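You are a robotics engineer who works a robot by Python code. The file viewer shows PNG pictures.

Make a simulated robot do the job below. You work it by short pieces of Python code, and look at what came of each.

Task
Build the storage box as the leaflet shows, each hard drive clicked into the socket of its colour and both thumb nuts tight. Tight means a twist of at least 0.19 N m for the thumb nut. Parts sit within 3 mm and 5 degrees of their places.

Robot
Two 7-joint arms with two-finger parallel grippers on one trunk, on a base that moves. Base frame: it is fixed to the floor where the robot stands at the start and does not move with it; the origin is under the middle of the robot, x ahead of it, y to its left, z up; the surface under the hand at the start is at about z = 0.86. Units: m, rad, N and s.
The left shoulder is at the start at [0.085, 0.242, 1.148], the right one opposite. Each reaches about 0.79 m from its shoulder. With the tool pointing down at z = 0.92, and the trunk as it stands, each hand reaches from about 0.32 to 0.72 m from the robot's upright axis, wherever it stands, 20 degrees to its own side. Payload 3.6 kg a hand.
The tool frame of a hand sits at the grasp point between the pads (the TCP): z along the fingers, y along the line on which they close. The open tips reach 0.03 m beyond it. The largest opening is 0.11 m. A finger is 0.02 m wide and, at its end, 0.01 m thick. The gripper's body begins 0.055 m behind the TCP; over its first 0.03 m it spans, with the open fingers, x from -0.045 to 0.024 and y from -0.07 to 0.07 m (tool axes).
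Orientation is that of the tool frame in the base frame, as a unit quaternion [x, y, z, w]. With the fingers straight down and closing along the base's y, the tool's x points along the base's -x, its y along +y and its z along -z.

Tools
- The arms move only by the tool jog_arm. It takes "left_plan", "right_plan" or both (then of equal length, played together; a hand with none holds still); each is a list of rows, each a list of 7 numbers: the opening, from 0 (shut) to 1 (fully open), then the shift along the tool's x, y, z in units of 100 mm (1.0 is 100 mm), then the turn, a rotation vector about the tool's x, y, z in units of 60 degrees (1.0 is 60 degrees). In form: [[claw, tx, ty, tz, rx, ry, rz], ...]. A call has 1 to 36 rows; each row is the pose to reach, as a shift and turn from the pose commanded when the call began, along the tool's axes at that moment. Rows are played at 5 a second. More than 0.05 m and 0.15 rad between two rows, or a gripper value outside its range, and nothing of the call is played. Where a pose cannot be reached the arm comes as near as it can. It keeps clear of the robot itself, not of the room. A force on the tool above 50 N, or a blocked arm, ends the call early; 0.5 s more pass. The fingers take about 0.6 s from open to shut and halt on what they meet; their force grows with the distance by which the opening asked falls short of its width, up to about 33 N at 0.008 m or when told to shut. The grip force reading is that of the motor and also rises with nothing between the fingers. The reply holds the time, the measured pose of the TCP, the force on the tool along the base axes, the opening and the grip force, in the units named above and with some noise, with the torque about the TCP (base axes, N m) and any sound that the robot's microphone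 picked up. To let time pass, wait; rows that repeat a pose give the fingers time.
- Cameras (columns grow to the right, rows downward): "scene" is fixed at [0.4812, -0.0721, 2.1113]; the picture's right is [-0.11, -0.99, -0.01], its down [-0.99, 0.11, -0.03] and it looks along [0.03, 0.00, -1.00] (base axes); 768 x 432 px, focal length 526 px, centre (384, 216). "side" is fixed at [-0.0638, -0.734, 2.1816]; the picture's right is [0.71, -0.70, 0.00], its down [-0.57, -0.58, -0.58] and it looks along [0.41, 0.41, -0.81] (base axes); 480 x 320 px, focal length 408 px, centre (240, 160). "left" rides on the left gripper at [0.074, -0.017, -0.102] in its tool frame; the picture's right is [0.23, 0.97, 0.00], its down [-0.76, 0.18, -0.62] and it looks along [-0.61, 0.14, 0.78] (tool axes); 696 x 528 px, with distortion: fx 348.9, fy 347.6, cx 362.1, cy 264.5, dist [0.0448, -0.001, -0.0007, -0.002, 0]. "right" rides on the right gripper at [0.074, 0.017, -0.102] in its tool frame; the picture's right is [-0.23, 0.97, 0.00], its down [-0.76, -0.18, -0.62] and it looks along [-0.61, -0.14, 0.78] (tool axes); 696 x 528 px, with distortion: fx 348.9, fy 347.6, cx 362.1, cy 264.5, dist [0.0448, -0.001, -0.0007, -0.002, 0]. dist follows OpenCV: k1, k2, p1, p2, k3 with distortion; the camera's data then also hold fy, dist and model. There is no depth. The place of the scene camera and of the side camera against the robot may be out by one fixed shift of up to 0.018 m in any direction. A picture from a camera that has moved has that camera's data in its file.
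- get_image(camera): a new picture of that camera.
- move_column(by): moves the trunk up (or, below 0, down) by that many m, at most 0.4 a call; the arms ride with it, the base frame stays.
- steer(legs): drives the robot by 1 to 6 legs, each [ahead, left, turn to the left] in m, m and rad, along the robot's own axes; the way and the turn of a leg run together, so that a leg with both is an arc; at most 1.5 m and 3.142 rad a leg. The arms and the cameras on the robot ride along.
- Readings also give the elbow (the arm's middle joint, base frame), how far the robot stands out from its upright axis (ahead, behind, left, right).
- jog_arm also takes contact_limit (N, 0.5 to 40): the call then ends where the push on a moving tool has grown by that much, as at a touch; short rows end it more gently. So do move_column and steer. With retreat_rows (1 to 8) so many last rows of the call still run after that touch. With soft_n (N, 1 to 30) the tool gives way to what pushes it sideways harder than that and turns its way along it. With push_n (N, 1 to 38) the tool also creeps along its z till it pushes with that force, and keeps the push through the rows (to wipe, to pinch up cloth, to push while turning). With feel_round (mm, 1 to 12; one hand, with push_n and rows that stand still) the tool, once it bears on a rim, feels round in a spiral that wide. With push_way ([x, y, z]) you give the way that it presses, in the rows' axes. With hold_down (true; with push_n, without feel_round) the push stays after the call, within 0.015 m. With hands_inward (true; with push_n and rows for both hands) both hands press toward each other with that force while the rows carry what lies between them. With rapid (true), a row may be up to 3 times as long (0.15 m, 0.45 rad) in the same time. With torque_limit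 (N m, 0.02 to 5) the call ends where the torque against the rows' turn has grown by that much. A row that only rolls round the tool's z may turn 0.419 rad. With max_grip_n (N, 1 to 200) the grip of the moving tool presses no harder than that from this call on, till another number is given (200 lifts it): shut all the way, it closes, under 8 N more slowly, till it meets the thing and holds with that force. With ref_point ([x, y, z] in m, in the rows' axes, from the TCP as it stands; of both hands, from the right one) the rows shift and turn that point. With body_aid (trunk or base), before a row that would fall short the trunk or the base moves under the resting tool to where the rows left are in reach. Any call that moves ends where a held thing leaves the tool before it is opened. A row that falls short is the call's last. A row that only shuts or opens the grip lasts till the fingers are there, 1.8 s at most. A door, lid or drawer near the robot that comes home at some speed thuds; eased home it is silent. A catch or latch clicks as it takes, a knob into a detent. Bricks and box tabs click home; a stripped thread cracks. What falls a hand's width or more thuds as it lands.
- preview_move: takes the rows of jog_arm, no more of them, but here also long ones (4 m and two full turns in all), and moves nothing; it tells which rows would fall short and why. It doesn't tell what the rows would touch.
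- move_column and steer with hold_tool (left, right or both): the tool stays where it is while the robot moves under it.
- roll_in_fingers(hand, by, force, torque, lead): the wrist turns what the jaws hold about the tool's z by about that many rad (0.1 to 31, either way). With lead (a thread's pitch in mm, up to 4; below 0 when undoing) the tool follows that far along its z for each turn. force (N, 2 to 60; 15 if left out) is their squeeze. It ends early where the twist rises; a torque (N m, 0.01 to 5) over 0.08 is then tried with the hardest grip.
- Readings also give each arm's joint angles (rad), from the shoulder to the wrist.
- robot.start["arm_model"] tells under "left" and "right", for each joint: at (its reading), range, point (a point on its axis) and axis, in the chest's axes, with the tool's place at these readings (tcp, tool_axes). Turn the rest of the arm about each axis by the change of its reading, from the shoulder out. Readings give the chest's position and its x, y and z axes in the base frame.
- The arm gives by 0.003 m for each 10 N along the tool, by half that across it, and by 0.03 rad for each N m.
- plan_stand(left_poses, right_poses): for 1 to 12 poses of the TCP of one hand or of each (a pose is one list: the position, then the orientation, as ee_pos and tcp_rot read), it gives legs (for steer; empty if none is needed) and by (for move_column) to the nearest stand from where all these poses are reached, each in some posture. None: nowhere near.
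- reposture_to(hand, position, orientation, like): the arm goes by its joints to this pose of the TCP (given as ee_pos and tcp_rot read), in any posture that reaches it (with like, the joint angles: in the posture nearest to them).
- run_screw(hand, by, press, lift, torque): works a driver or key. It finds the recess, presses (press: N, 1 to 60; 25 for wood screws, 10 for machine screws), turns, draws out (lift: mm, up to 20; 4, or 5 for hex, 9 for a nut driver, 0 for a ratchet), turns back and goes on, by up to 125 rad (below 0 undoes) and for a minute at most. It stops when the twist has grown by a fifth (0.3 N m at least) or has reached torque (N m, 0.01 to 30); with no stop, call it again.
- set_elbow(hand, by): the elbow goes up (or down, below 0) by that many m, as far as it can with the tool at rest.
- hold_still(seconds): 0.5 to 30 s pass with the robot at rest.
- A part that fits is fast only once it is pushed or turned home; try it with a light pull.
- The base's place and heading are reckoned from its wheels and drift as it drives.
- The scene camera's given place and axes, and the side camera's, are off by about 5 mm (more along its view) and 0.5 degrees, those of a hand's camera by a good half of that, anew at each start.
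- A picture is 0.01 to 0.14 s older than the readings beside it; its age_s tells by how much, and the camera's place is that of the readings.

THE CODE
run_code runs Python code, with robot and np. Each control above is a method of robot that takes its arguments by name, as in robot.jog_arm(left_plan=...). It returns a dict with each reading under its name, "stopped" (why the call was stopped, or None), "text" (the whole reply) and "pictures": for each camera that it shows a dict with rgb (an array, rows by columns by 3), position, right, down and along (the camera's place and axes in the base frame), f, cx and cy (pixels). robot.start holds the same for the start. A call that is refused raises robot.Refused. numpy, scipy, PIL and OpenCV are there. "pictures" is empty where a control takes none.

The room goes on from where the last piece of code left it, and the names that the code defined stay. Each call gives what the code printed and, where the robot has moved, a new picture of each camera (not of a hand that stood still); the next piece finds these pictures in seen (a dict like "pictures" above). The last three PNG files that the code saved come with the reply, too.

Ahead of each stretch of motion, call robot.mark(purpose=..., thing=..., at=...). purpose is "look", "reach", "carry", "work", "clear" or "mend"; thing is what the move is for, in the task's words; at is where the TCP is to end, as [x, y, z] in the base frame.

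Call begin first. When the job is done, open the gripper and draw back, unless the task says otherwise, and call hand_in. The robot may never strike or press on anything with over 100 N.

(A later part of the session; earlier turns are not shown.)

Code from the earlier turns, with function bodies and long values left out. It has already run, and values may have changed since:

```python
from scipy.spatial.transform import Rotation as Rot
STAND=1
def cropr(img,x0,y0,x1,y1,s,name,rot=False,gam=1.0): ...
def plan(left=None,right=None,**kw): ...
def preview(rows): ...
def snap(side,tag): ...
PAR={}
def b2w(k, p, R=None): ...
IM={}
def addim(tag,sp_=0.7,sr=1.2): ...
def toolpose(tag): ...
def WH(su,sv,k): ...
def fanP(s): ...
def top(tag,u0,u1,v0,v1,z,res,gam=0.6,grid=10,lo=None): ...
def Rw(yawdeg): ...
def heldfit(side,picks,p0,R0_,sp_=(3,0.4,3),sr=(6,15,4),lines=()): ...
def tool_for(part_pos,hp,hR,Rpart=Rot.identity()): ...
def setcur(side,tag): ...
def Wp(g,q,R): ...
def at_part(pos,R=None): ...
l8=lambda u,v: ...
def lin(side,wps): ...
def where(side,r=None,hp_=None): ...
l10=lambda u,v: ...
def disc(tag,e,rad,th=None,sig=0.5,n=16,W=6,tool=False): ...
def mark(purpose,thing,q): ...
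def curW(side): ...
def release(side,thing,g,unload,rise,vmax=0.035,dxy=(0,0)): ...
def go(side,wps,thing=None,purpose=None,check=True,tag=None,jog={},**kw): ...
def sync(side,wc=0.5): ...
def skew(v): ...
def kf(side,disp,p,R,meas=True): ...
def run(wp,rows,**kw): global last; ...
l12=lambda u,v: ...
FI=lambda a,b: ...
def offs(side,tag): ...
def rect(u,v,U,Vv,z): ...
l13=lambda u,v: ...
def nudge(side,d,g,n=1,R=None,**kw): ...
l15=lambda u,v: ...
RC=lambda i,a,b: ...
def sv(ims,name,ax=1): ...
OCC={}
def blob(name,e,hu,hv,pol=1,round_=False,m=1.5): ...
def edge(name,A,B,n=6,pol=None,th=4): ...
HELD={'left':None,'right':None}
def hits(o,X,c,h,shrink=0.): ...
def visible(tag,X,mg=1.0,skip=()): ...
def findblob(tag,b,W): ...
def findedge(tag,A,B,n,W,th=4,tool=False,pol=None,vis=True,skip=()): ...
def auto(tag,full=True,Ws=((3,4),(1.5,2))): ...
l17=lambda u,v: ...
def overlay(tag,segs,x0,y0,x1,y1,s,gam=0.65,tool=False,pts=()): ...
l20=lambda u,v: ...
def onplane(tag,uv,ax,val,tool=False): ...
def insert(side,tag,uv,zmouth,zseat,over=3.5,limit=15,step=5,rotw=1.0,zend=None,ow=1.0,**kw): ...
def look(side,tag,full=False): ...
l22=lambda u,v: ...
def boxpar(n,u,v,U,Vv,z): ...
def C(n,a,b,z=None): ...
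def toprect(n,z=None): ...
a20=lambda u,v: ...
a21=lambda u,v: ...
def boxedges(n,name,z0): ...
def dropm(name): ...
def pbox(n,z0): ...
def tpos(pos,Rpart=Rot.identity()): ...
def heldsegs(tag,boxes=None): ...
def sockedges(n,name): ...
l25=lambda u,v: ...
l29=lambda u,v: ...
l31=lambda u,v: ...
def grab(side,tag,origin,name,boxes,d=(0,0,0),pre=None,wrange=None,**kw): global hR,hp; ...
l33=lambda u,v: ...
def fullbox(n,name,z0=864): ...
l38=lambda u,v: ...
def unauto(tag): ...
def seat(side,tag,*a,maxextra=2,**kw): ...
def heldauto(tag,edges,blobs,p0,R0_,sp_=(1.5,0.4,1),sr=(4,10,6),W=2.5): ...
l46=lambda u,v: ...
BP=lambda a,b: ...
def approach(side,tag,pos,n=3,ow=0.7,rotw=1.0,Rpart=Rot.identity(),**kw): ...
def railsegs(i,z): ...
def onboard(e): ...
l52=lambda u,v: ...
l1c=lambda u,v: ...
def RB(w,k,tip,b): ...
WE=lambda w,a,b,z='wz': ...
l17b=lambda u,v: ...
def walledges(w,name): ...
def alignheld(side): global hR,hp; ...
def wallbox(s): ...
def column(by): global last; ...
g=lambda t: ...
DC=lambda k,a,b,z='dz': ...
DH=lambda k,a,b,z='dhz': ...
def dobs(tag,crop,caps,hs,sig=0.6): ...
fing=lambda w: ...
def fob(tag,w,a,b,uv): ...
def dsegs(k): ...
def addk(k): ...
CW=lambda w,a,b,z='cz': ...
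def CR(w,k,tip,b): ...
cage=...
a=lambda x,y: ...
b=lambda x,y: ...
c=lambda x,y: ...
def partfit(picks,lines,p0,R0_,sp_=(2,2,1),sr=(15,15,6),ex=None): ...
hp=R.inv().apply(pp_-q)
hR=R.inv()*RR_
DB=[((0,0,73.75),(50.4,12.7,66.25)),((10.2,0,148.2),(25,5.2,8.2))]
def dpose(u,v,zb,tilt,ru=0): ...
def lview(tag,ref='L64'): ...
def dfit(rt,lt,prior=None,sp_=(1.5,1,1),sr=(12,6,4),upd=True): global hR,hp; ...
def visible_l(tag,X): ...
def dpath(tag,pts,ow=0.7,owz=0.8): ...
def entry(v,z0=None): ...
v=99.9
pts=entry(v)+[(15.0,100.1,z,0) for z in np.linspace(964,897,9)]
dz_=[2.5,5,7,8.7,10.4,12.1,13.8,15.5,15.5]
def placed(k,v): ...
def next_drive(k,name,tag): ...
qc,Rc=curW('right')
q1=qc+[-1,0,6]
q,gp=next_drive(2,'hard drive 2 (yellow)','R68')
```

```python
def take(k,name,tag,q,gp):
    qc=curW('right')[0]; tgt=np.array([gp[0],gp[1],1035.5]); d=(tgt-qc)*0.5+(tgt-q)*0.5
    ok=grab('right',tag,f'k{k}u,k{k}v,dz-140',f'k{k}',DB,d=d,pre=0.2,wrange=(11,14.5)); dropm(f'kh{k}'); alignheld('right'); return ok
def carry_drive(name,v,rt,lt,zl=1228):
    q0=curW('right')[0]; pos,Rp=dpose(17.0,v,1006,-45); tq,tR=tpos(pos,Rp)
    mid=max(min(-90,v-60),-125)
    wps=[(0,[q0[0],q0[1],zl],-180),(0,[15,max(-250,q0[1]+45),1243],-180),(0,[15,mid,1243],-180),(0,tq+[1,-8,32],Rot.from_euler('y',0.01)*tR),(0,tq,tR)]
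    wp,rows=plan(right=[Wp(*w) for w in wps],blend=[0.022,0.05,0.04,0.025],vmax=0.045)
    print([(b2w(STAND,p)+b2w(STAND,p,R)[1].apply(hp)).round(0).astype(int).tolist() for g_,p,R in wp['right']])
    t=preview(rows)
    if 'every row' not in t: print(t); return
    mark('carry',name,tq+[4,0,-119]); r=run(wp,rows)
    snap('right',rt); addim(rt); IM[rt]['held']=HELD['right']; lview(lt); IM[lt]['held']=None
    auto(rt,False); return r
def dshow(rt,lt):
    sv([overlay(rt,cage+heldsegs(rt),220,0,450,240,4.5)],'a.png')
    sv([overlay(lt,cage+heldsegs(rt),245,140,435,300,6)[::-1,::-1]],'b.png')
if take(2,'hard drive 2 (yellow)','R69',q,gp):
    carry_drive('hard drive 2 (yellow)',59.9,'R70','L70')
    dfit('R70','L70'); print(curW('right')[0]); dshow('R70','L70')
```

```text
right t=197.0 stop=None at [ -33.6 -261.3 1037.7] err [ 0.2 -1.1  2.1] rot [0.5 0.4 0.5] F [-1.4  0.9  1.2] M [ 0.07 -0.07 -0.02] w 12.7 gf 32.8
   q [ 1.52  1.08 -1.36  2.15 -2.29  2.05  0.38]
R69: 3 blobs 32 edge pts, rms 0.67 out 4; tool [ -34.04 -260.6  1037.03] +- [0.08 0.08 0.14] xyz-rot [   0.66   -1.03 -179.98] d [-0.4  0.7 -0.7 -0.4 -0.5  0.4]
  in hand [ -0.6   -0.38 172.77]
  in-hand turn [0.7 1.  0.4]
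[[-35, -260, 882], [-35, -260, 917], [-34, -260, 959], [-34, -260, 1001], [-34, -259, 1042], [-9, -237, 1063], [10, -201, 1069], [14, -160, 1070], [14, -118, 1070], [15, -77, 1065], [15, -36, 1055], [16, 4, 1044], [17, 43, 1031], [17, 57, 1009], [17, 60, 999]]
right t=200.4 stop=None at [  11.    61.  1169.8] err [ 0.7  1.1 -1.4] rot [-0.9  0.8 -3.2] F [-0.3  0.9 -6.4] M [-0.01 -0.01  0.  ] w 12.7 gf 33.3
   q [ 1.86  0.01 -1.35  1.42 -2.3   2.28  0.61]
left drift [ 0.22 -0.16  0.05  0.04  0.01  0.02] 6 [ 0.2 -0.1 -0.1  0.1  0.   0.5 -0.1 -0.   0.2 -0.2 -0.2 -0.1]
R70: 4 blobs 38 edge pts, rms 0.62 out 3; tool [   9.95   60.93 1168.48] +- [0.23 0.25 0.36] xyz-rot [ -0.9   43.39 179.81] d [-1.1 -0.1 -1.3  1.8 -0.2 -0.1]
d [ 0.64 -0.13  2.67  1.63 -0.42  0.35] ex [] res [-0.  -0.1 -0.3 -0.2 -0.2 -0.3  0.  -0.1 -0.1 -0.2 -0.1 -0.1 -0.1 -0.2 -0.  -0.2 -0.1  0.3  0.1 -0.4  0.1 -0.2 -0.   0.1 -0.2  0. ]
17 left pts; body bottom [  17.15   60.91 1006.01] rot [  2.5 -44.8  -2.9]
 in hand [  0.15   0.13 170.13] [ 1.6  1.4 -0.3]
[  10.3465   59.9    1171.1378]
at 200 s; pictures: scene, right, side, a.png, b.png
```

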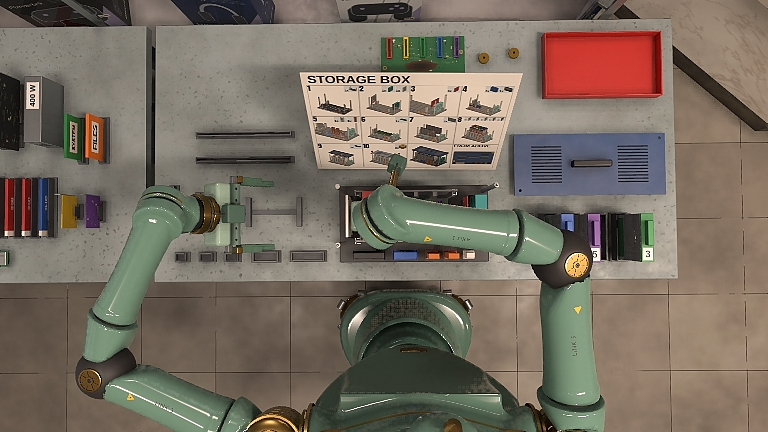

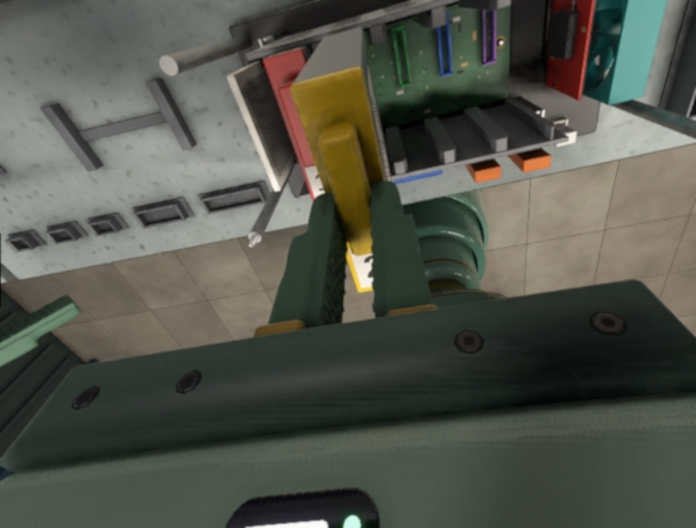

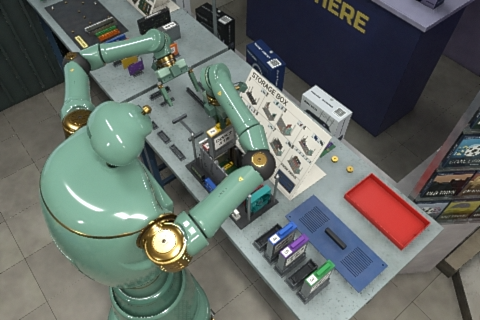

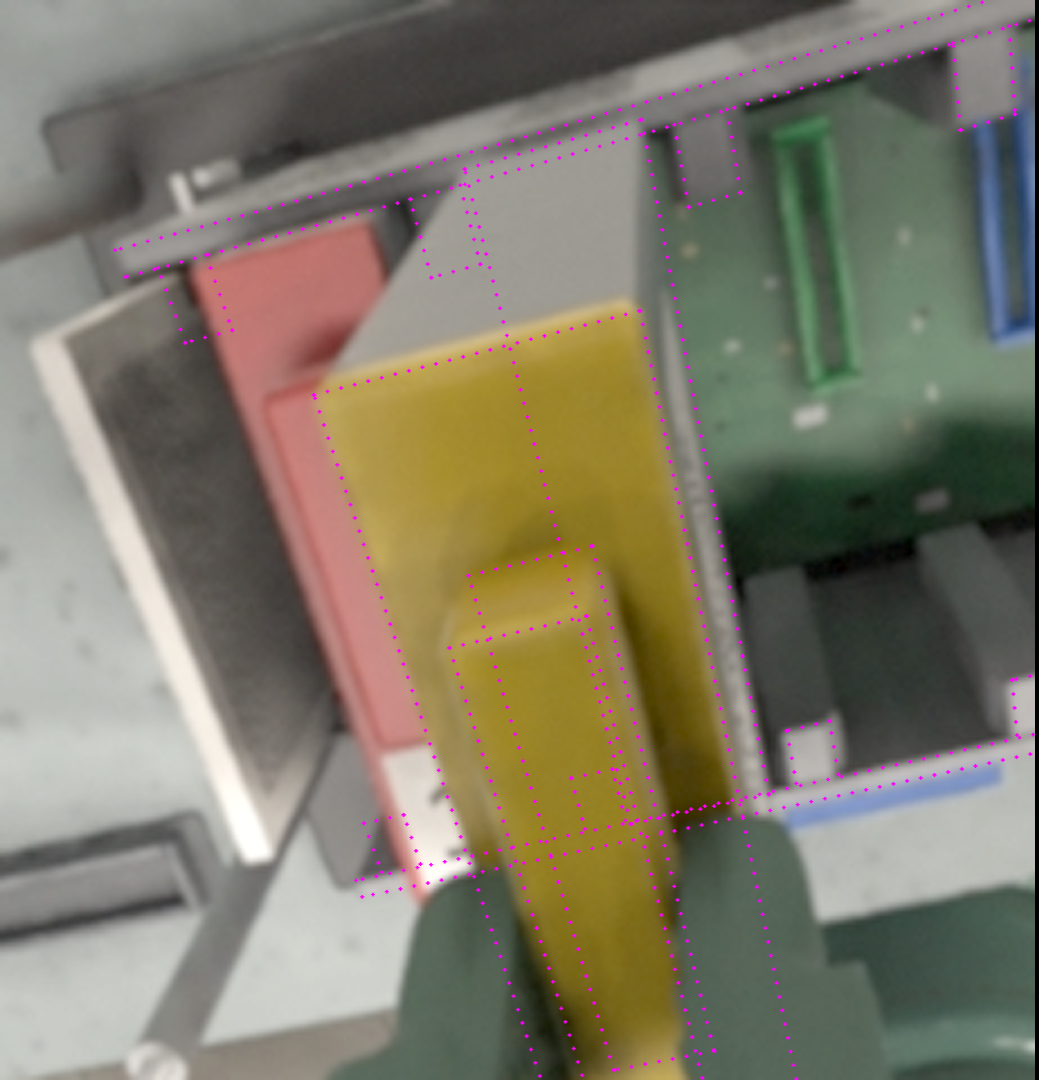

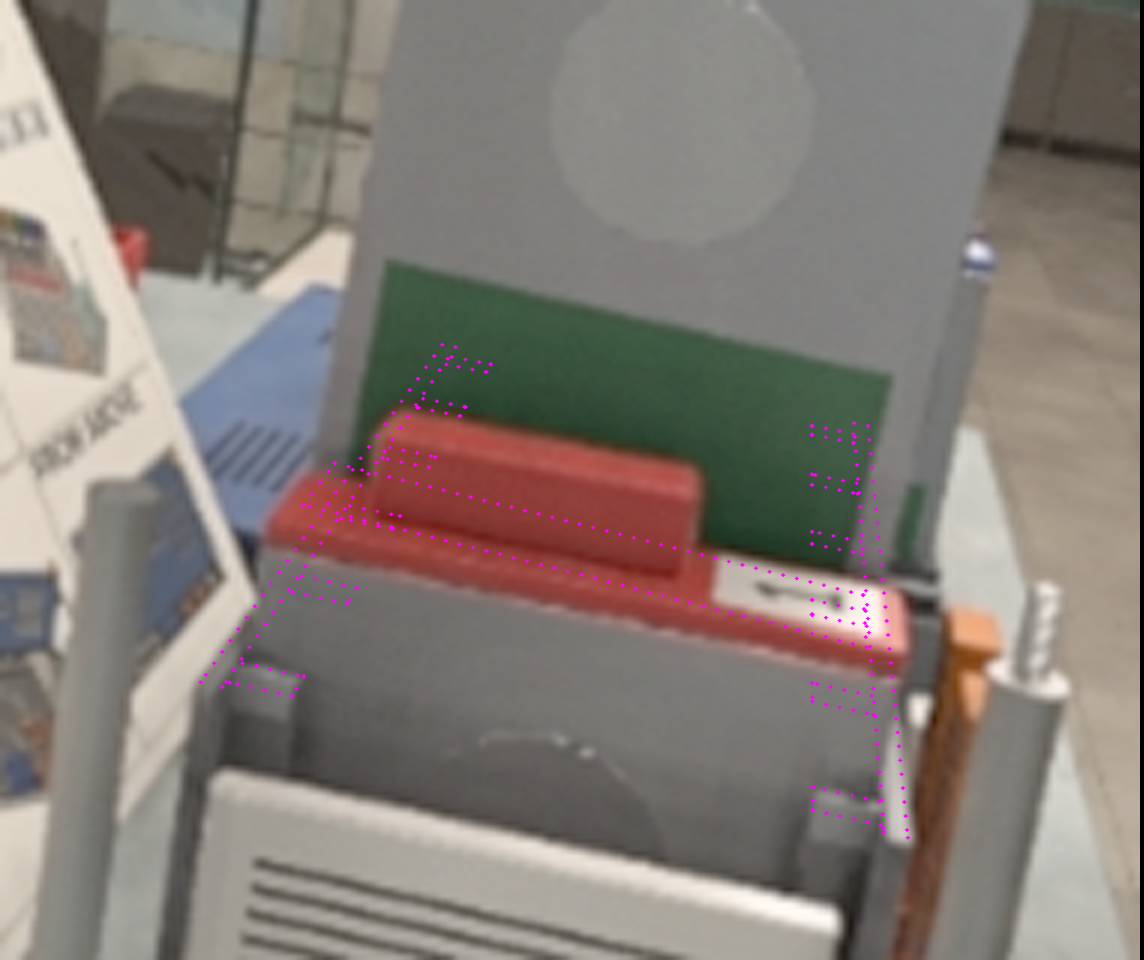

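```python
def seat_drive(name,rt,gt,v,tag):
    zg=toolpose(gt)[0][2]
    pts=[(17.2,v,1002.5,-45)]+entry(v)[1:]+[(15.2,v+0.1,z,0) for z in np.linspace(964,897.5,9)]
    r=run(*dpath(rt,pts,ow=0.5),contact_limit=8)
    F=np.array(r['right_wrist_force'])
    if r['stopped'] or F[2]>-3 or np.linalg.norm(F[:2])>3.5: print('CHECK'); snap('right',tag); addim(tag); IM[tag]['held']=HELD['right']; return False
    qc,Rc=curW('right'); ze=zg+8.8; mark('work',name,[qc[0],qc[1],zg+15.7])
    zs=[qc[2]-2.7,qc[2]-5.4]+list(np.linspace(qc[2]-5.4,ze,7)[1:])+[ze]
    r=run(*lin('right',[Wp(0.0,[qc[0],qc[1],z],Rc) for z in zs]),contact_limit=25)
    snap('right',tag); addim(tag); IM[tag]['held']=HELD['right']
    print('rise over grasp',round(toolpose(tag)[0][2]-zg,1)); return 'snap' in r['text']
ok=seat_drive('hard drive 2 (yellow)','R70','R69',59.9,'R71'); print(ok)
lview('L71'); cropr(IM['L71']['rgb'],245,140,435,300,6,'b.png',rot=True,gam=0.65)
```

```text
right t=205.5 stop=None at [  16.7   60.  1061.7] err [ 1.2  0.1 -0.5] rot [-2.9 -4.7  0.7] F [ 0.6  0.7 -5.3] M [ 0.   -0.01 -0.02] w 12.7 gf 33.4
   q [ 1.62  0.03 -1.41  1.46 -2.4   2.14  0.67]
right t=207.4 stop=None at [  16.2   59.9 1052.9] err [0.7 0.  7. ] rot [-0.4 -3.8  1.6] F [ 5.4 -1.5  9.7] M [-0.01  0.18  0.04] w 12.7 gf 32.7
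   q [ 1.6   0.03 -1.42  1.46 -2.41  2.12  0.68]
  >> ['heard: snap']
rise over grasp 15.8
True
left drift [-0.01 -0.04 -0.06 -0.05 -0.05 -0.02] 6 [ 0.1  0.  -0.1 -0.1 -0.2 -0.4  0.3  0.  -0.2  0.1  0.2  0.2]
at 207 s; pictures: scene, right, side, b.png
```

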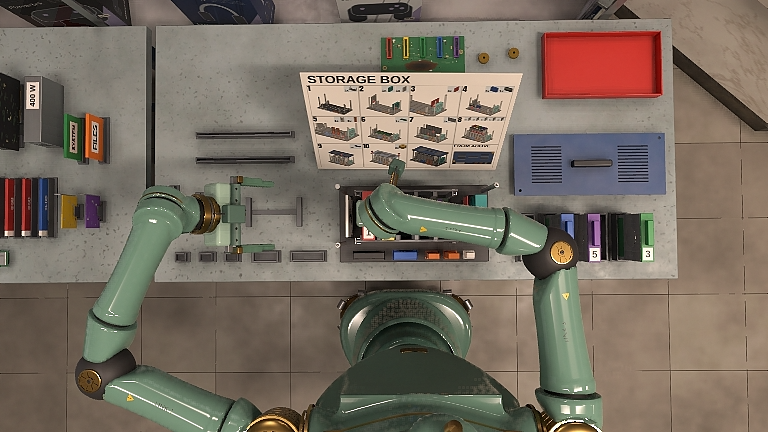

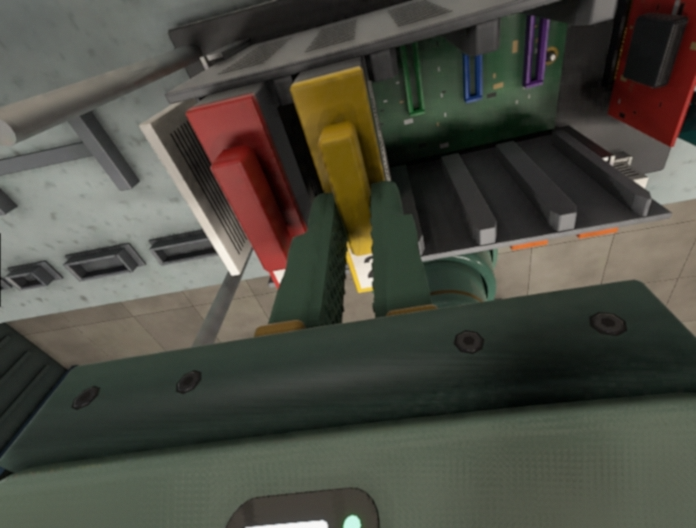

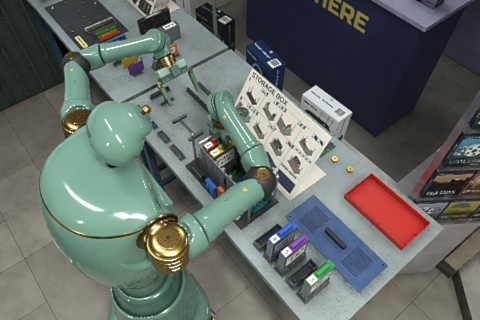

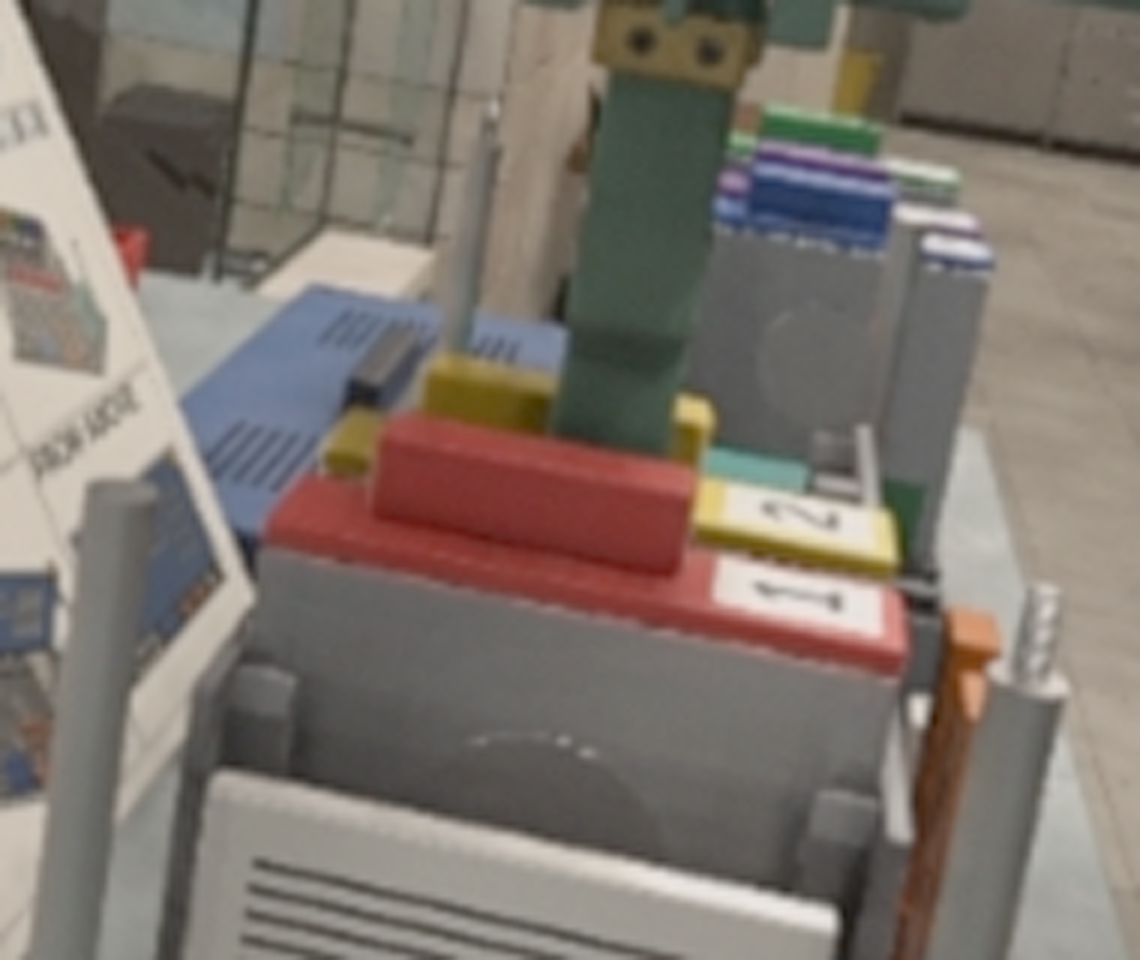

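```python
def letgo(name,k,v):
    qc,Rc=curW('right'); q1=qc+[0,0,6]; mark('clear',name,q1+[0,0,28])
    r=run(*lin('right',[Wp(0.0,q1,Rc),Wp(0.22,q1,Rc),Wp(0.23,q1+[0,0,9],Rc),Wp(0.25,q1+[0,0,28],Rc)]))
    HELD['right']=None; placed(k,v)
letgo('hard drive 2 (yellow)',2,60.1)
q,gp=next_drive(3,'hard drive 3 (green)','R72')
sv([overlay('R72',[s for k in (4,5,3) for s in dsegs(k)],0,0,496,320,2.7)],'a.png')
```

```text
right t=209.2 stop=None at [  16.    60.  1081.3] err [0.5 0.1 1.4] rot [-1.  -3.   1.7] F [ 0.2  0.4 -0.2] M [ 0.01 -0.01  0.02] w 27.5 gf 0.0
   q [ 1.66  0.03 -1.39  1.46 -2.39  2.18  0.65]
rows 16
right t=213.4 stop=None at [ -34.8 -481.3 1039.5] err [-0.4 -0.7 -0.5] rot [ 2.3 -1.  -2.2] F [ 0.3 -0.6 -0.5] M [ 0.02 -0.01  0.01] w 27.5 gf 0.1
   q [ 1.6   1.5  -1.47  1.82 -2.2   1.94 -0.31]
R72: 0 blobs 20 edge pts, rms 0.17 out 0; tool [ -34.99 -481.8  1039.  ] +- [0.09 0.16 0.25] xyz-rot [ -2.11   0.77 179.9 ] d [-0.2 -0.5 -0.5 -0.2  0.2  0.4]
cmd [ -34.6 -480.7 1039.8] target [ -34.4181 -480.5959 1040.    ]
at 213 s; pictures: scene, right, side, a.png
```

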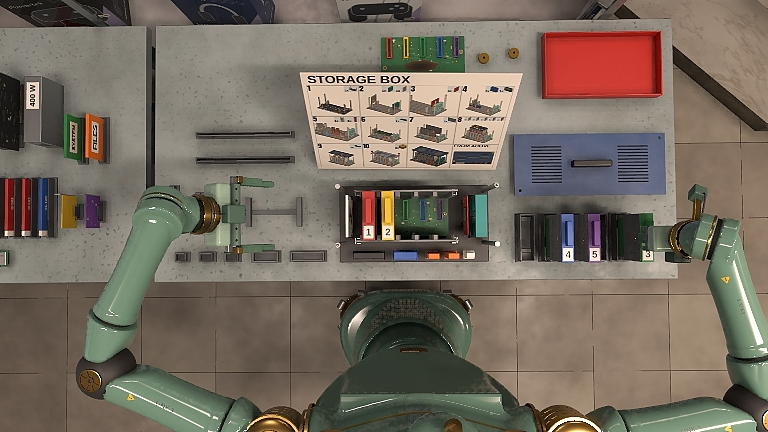

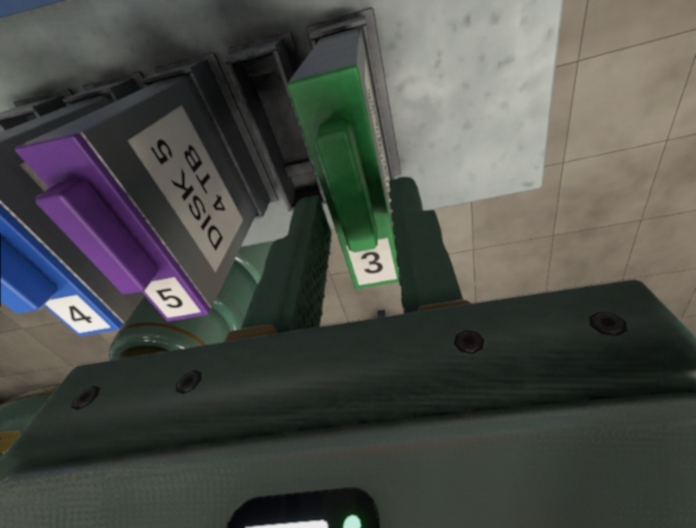

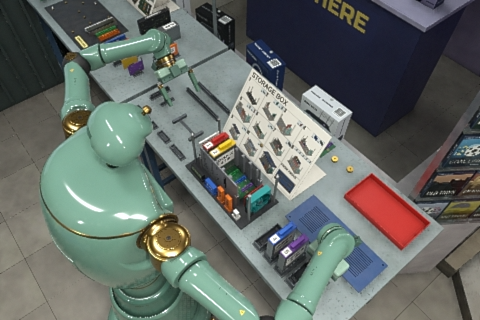

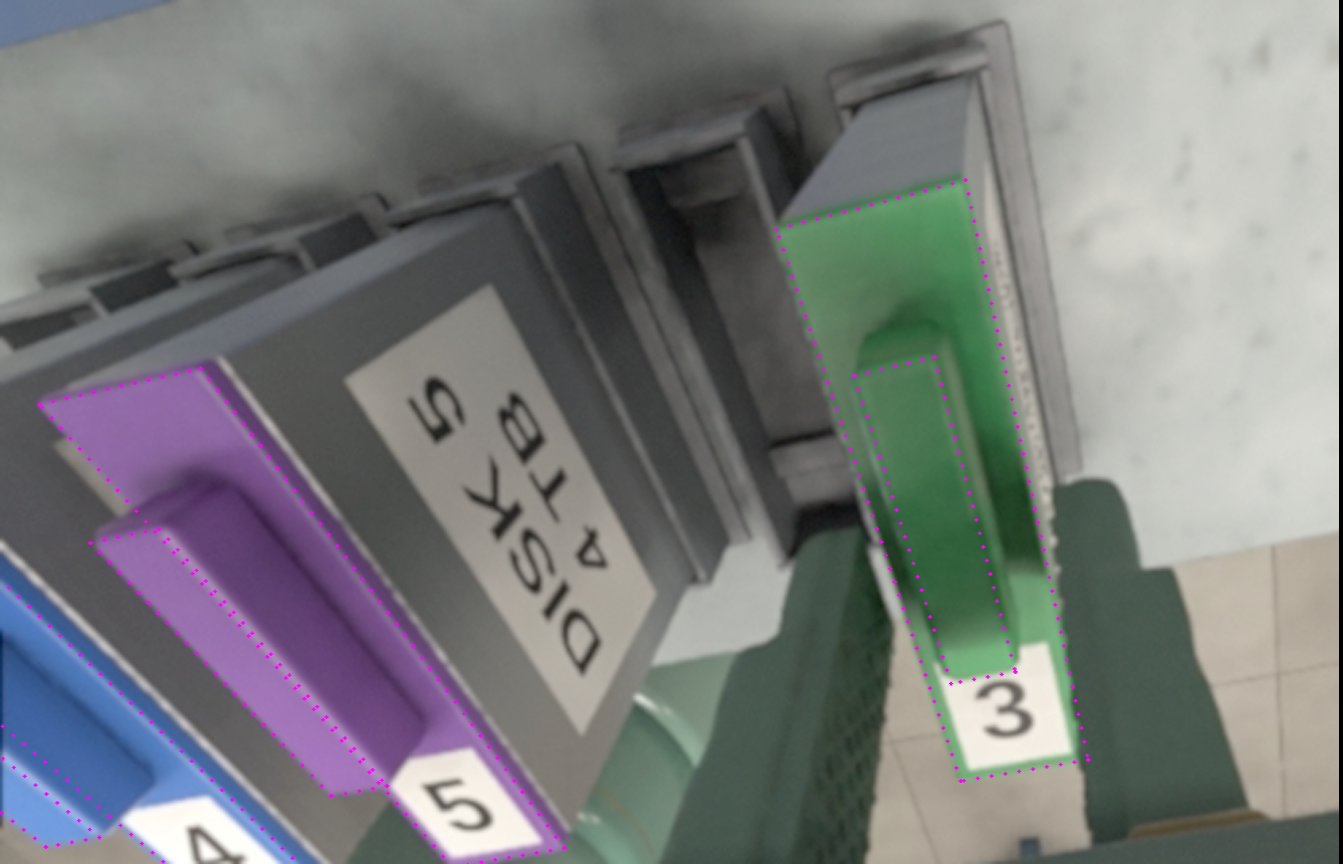

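```python
if take(3,'hard drive 3 (green)','R73',q,gp):
    carry_drive('hard drive 3 (green)',19.9,'R74','L74')
    dfit('R74','L74',sp_=(1.5,1,2)); print(curW('right')[0]); dshow('R74','L74')
```

```text
right t=214.5 stop=None at [ -35.8 -481.1 1036.5] err [-1.6 -1.1  0.6] rot [ 2.  -0.3 -1.9] F [ 0.5 -0.   1.6] M [-0.03  0.03 -0.01] w 12.6 gf 32.7
   q [ 1.59  1.5  -1.47  1.82 -2.2   1.93 -0.3 ]
R73: 0 blobs 19 edge pts, rms 0.29 out 0; tool [ -35.51 -480.67 1035.03] +- [0.1  0.13 0.22] xyz-rot [ -2.49   0.13 179.87] d [ 0.3  0.5 -1.5  0.   0.4  0. ]
  in hand [  0.77   0.35 170.77]
  in-hand turn [-2.5 -0.1 -2.3]
[[-33, -480, 885], [-33, -480, 923], [-33, -480, 967], [-33, -480, 1012], [-32, -473, 1054], [-23, -430, 1060], [-14, -387, 1063], [-4, -344, 1066], [5, -300, 1069], [12, -257, 1071], [16, -212, 1072], [16, -168, 1072], [16, -124, 1072], [16, -80, 1066], [16, -38, 1051], [17, 2, 1033], [17, 17, 1009], [17, 20, 999]]
right t=218.9 stop=None at [  10.4   21.  1169.3] err [1.5 1.1 0.3] rot [-4.9  2.9 -1.7] F [ 0.2 -0.3 -6.1] M [0.02 0.03 0.01] w 12.6 gf 33.0
   q [ 1.83  0.13 -1.32  1.54 -2.33  2.33  0.58]
left drift [ 0.3  -0.17  0.03  0.02  0.05  0.04] 6 [ 0.2 -0.1  0.   0.  -0.   0.6 -0.1 -0.1  0.2 -0.2 -0.2 -0.1]
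R74: 3 blobs 29 edge pts, rms 0.43 out 0; tool [   9.09   20.66 1168.92] +- [0.25 0.24 0.36] xyz-rot [  4.7   41.9  179.89] d [-1.3 -0.4 -0.4  0.2  0.4 -0.4]
d [  2.29   0.08   1.96   3.92 -11.37   0.27] ex [] res [-0.3 -0.1 -0.2 -0.2 -0.1 -0.1 -0.2 -0.   0.   0.1  0.   0.  -0.1  0.  -0.2  0.1  0.1  0.1  0.2 -0.1 -0.2 -0.   0.   0.2 -0.2 -0.1]
17 left pts; body bottom [  18.91   19.93 1007.78] rot [ -0.8 -53.1  -1.8]
 in hand [  3.14  -0.08 168.91] [ 3.9 11.2 -0.1]
[   8.8662   19.9    1169.0717]
at 219 s; pictures: scene, right, side, a.png, b.png
```

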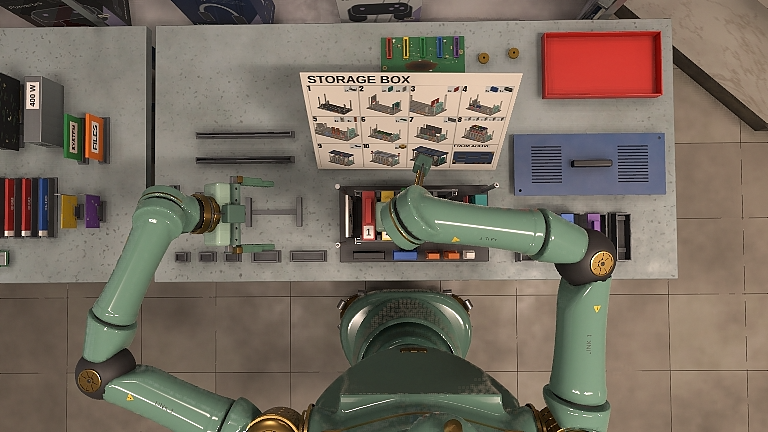

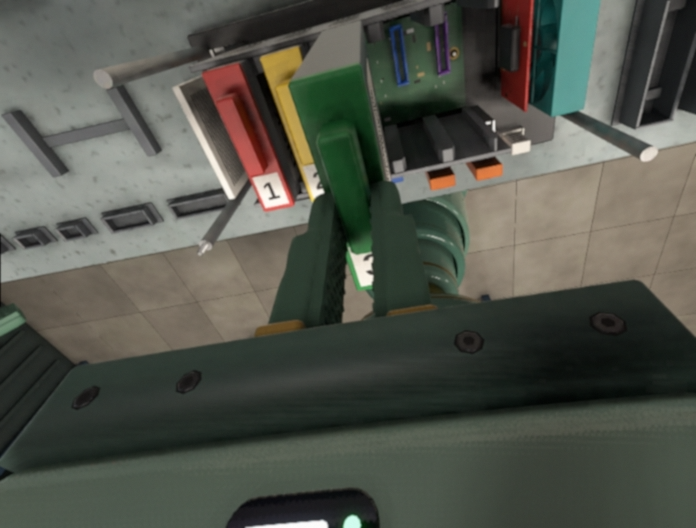

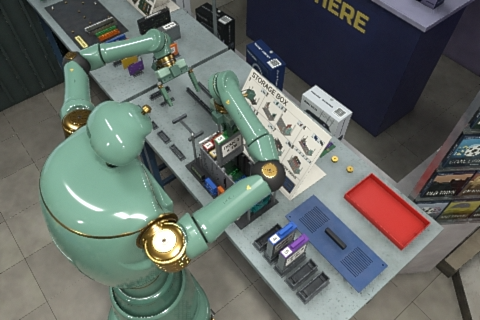

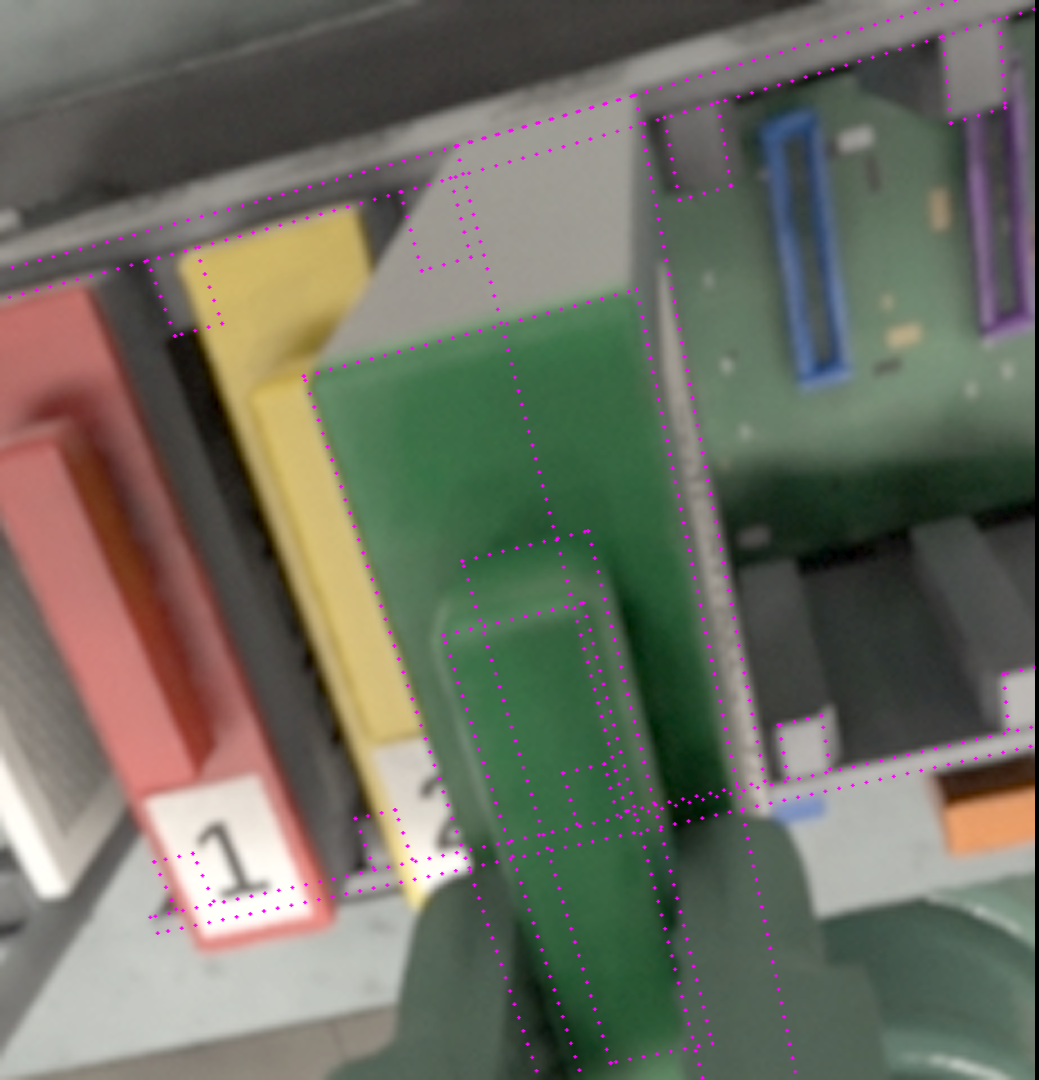

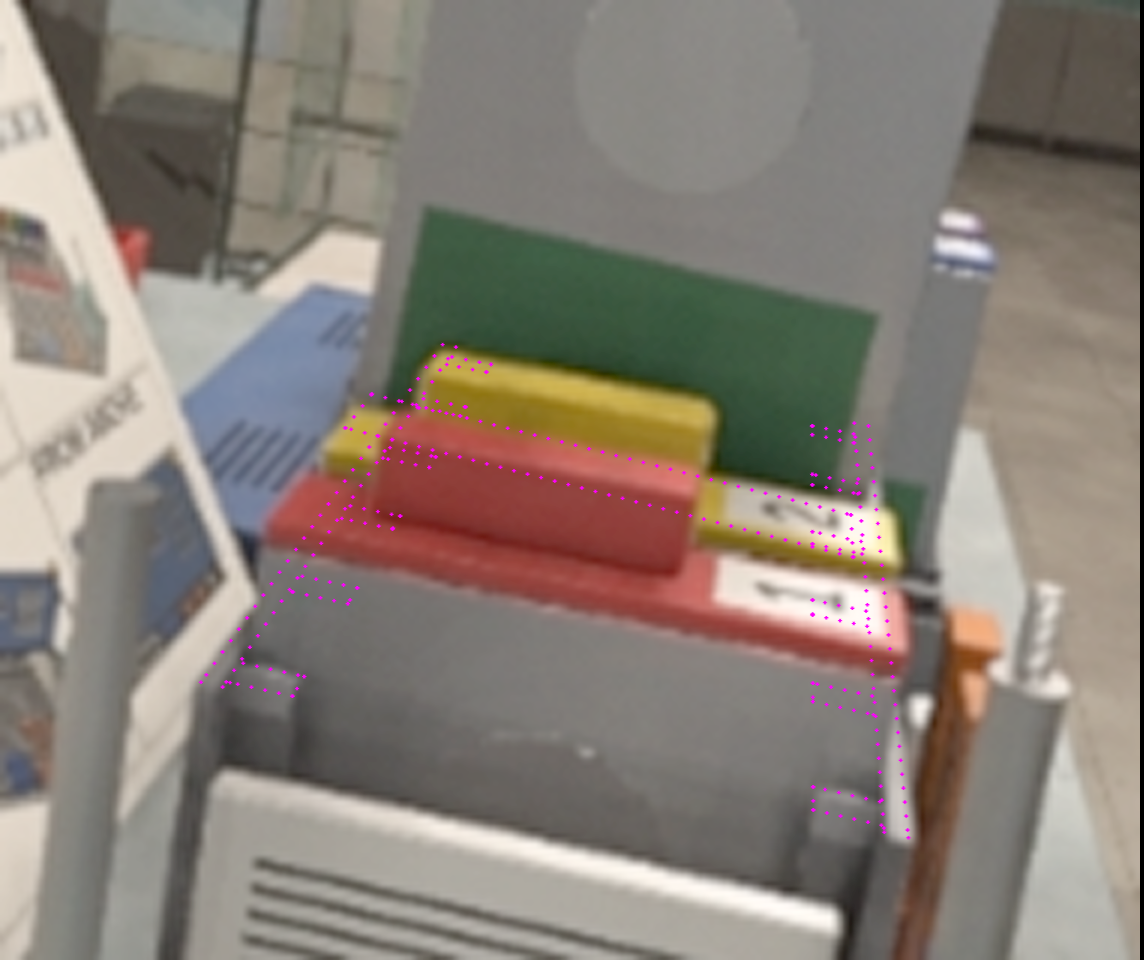

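```python
ok=seat_drive('hard drive 3 (green)','R74','R73',19.9,'R75'); print(ok)
lview('L75'); cropr(IM['L75']['rgb'],245,140,435,300,6,'b.png',rot=True,gam=0.65)
```

```text
right t=224.0 stop=None at [  13.7   19.6 1059.2] err [-0.2 -0.6  0.2] rot [-4.5 -4.2 -2.6] F [-0.4  0.1 -6. ] M [0. 0. 0.] w 12.6 gf 32.5
   q [ 1.6   0.16 -1.38  1.6  -2.42  2.18  0.66]
right t=225.9 stop=None at [  14.7   21.  1051.6] err [0.8 0.7 7.8] rot [-1.4 -3.2 -2.6] F [ 5.1 -1.8 12.5] M [-0.02  0.24  0.06] w 12.6 gf 33.3
   q [ 1.58  0.16 -1.38  1.59 -2.43  2.17  0.66]
  >> ['heard: snap']
rise over grasp 16.6
True
left drift [-0.03 -0.2  -0.   -0.02  0.02 -0.01] 7 [ 0.3 -0.3  0.   0.4  0.1 -1.8 -0.   0.3 -0.3  0.1  0.1  0.1 -0.2  0.2]
at 226 s; pictures: scene, right, side, b.png
```

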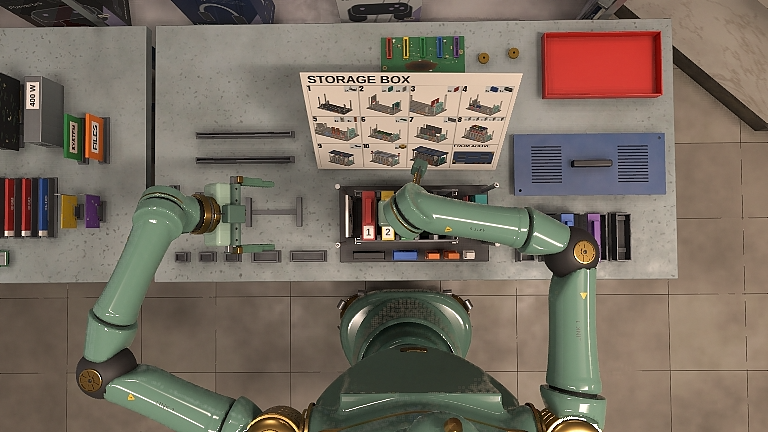

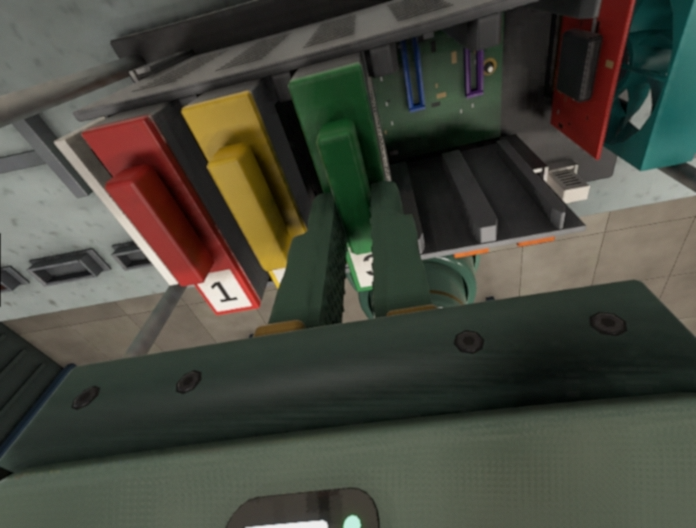

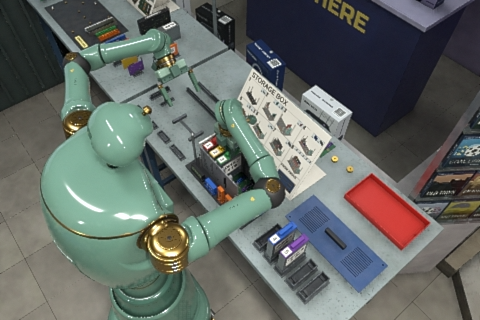

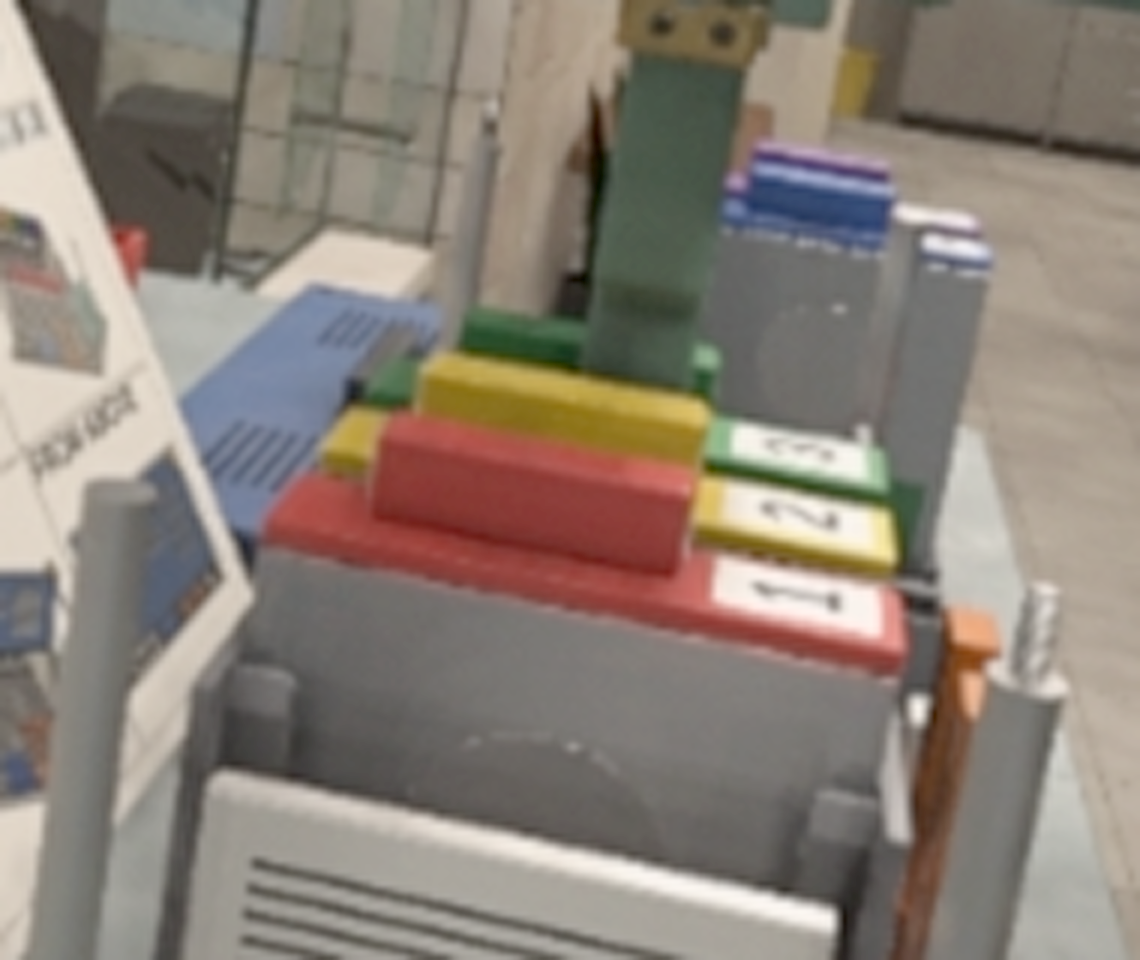

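```python
letgo('hard drive 3 (green)',3,20.1)
q,gp=next_drive(4,'hard drive 4 (blue)','R76')
sv([overlay('R76',[s for k in (4,5) for s in dsegs(k)],150,0,646,320,2.7)],'a.png')
```

```text
right t=227.6 stop=None at [  15.    20.6 1077.9] err [1.2 0.4 0.1] rot [-1.3 -0.7 -2.3] F [-0.7  0.   0.1] M [-0.03 -0.01  0.01] w 27.6 gf 0.0
   q [ 1.64  0.15 -1.37  1.58 -2.39  2.2   0.64]
rows 11
right t=230.8 stop=None at [ -35.6 -316.4 1038.6] err [-1.1 -1.1 -1.4] rot [-1.4 -1.2 -0.3] F [-0.7  0.2 -0.7] M [-0.03 -0.01 -0.03] w 27.6 gf 0.0
   q [ 1.51  1.23 -1.36  2.13 -2.26  2.01  0.22]
R76: 2 blobs 28 edge pts, rms 0.38 out 0; tool [ -35.88 -316.27 1037.93] +- [0.08 0.08 0.2 ] xyz-rot [  0.41   0.88 179.97] d [-0.3  0.1 -0.7  1.   0.3 -0.3]
cmd [ -34.8 -315.5 1039.7] target [ -34.5456 -315.2994 1040.    ]
at 231 s; pictures: scene, right, side, a.png
```

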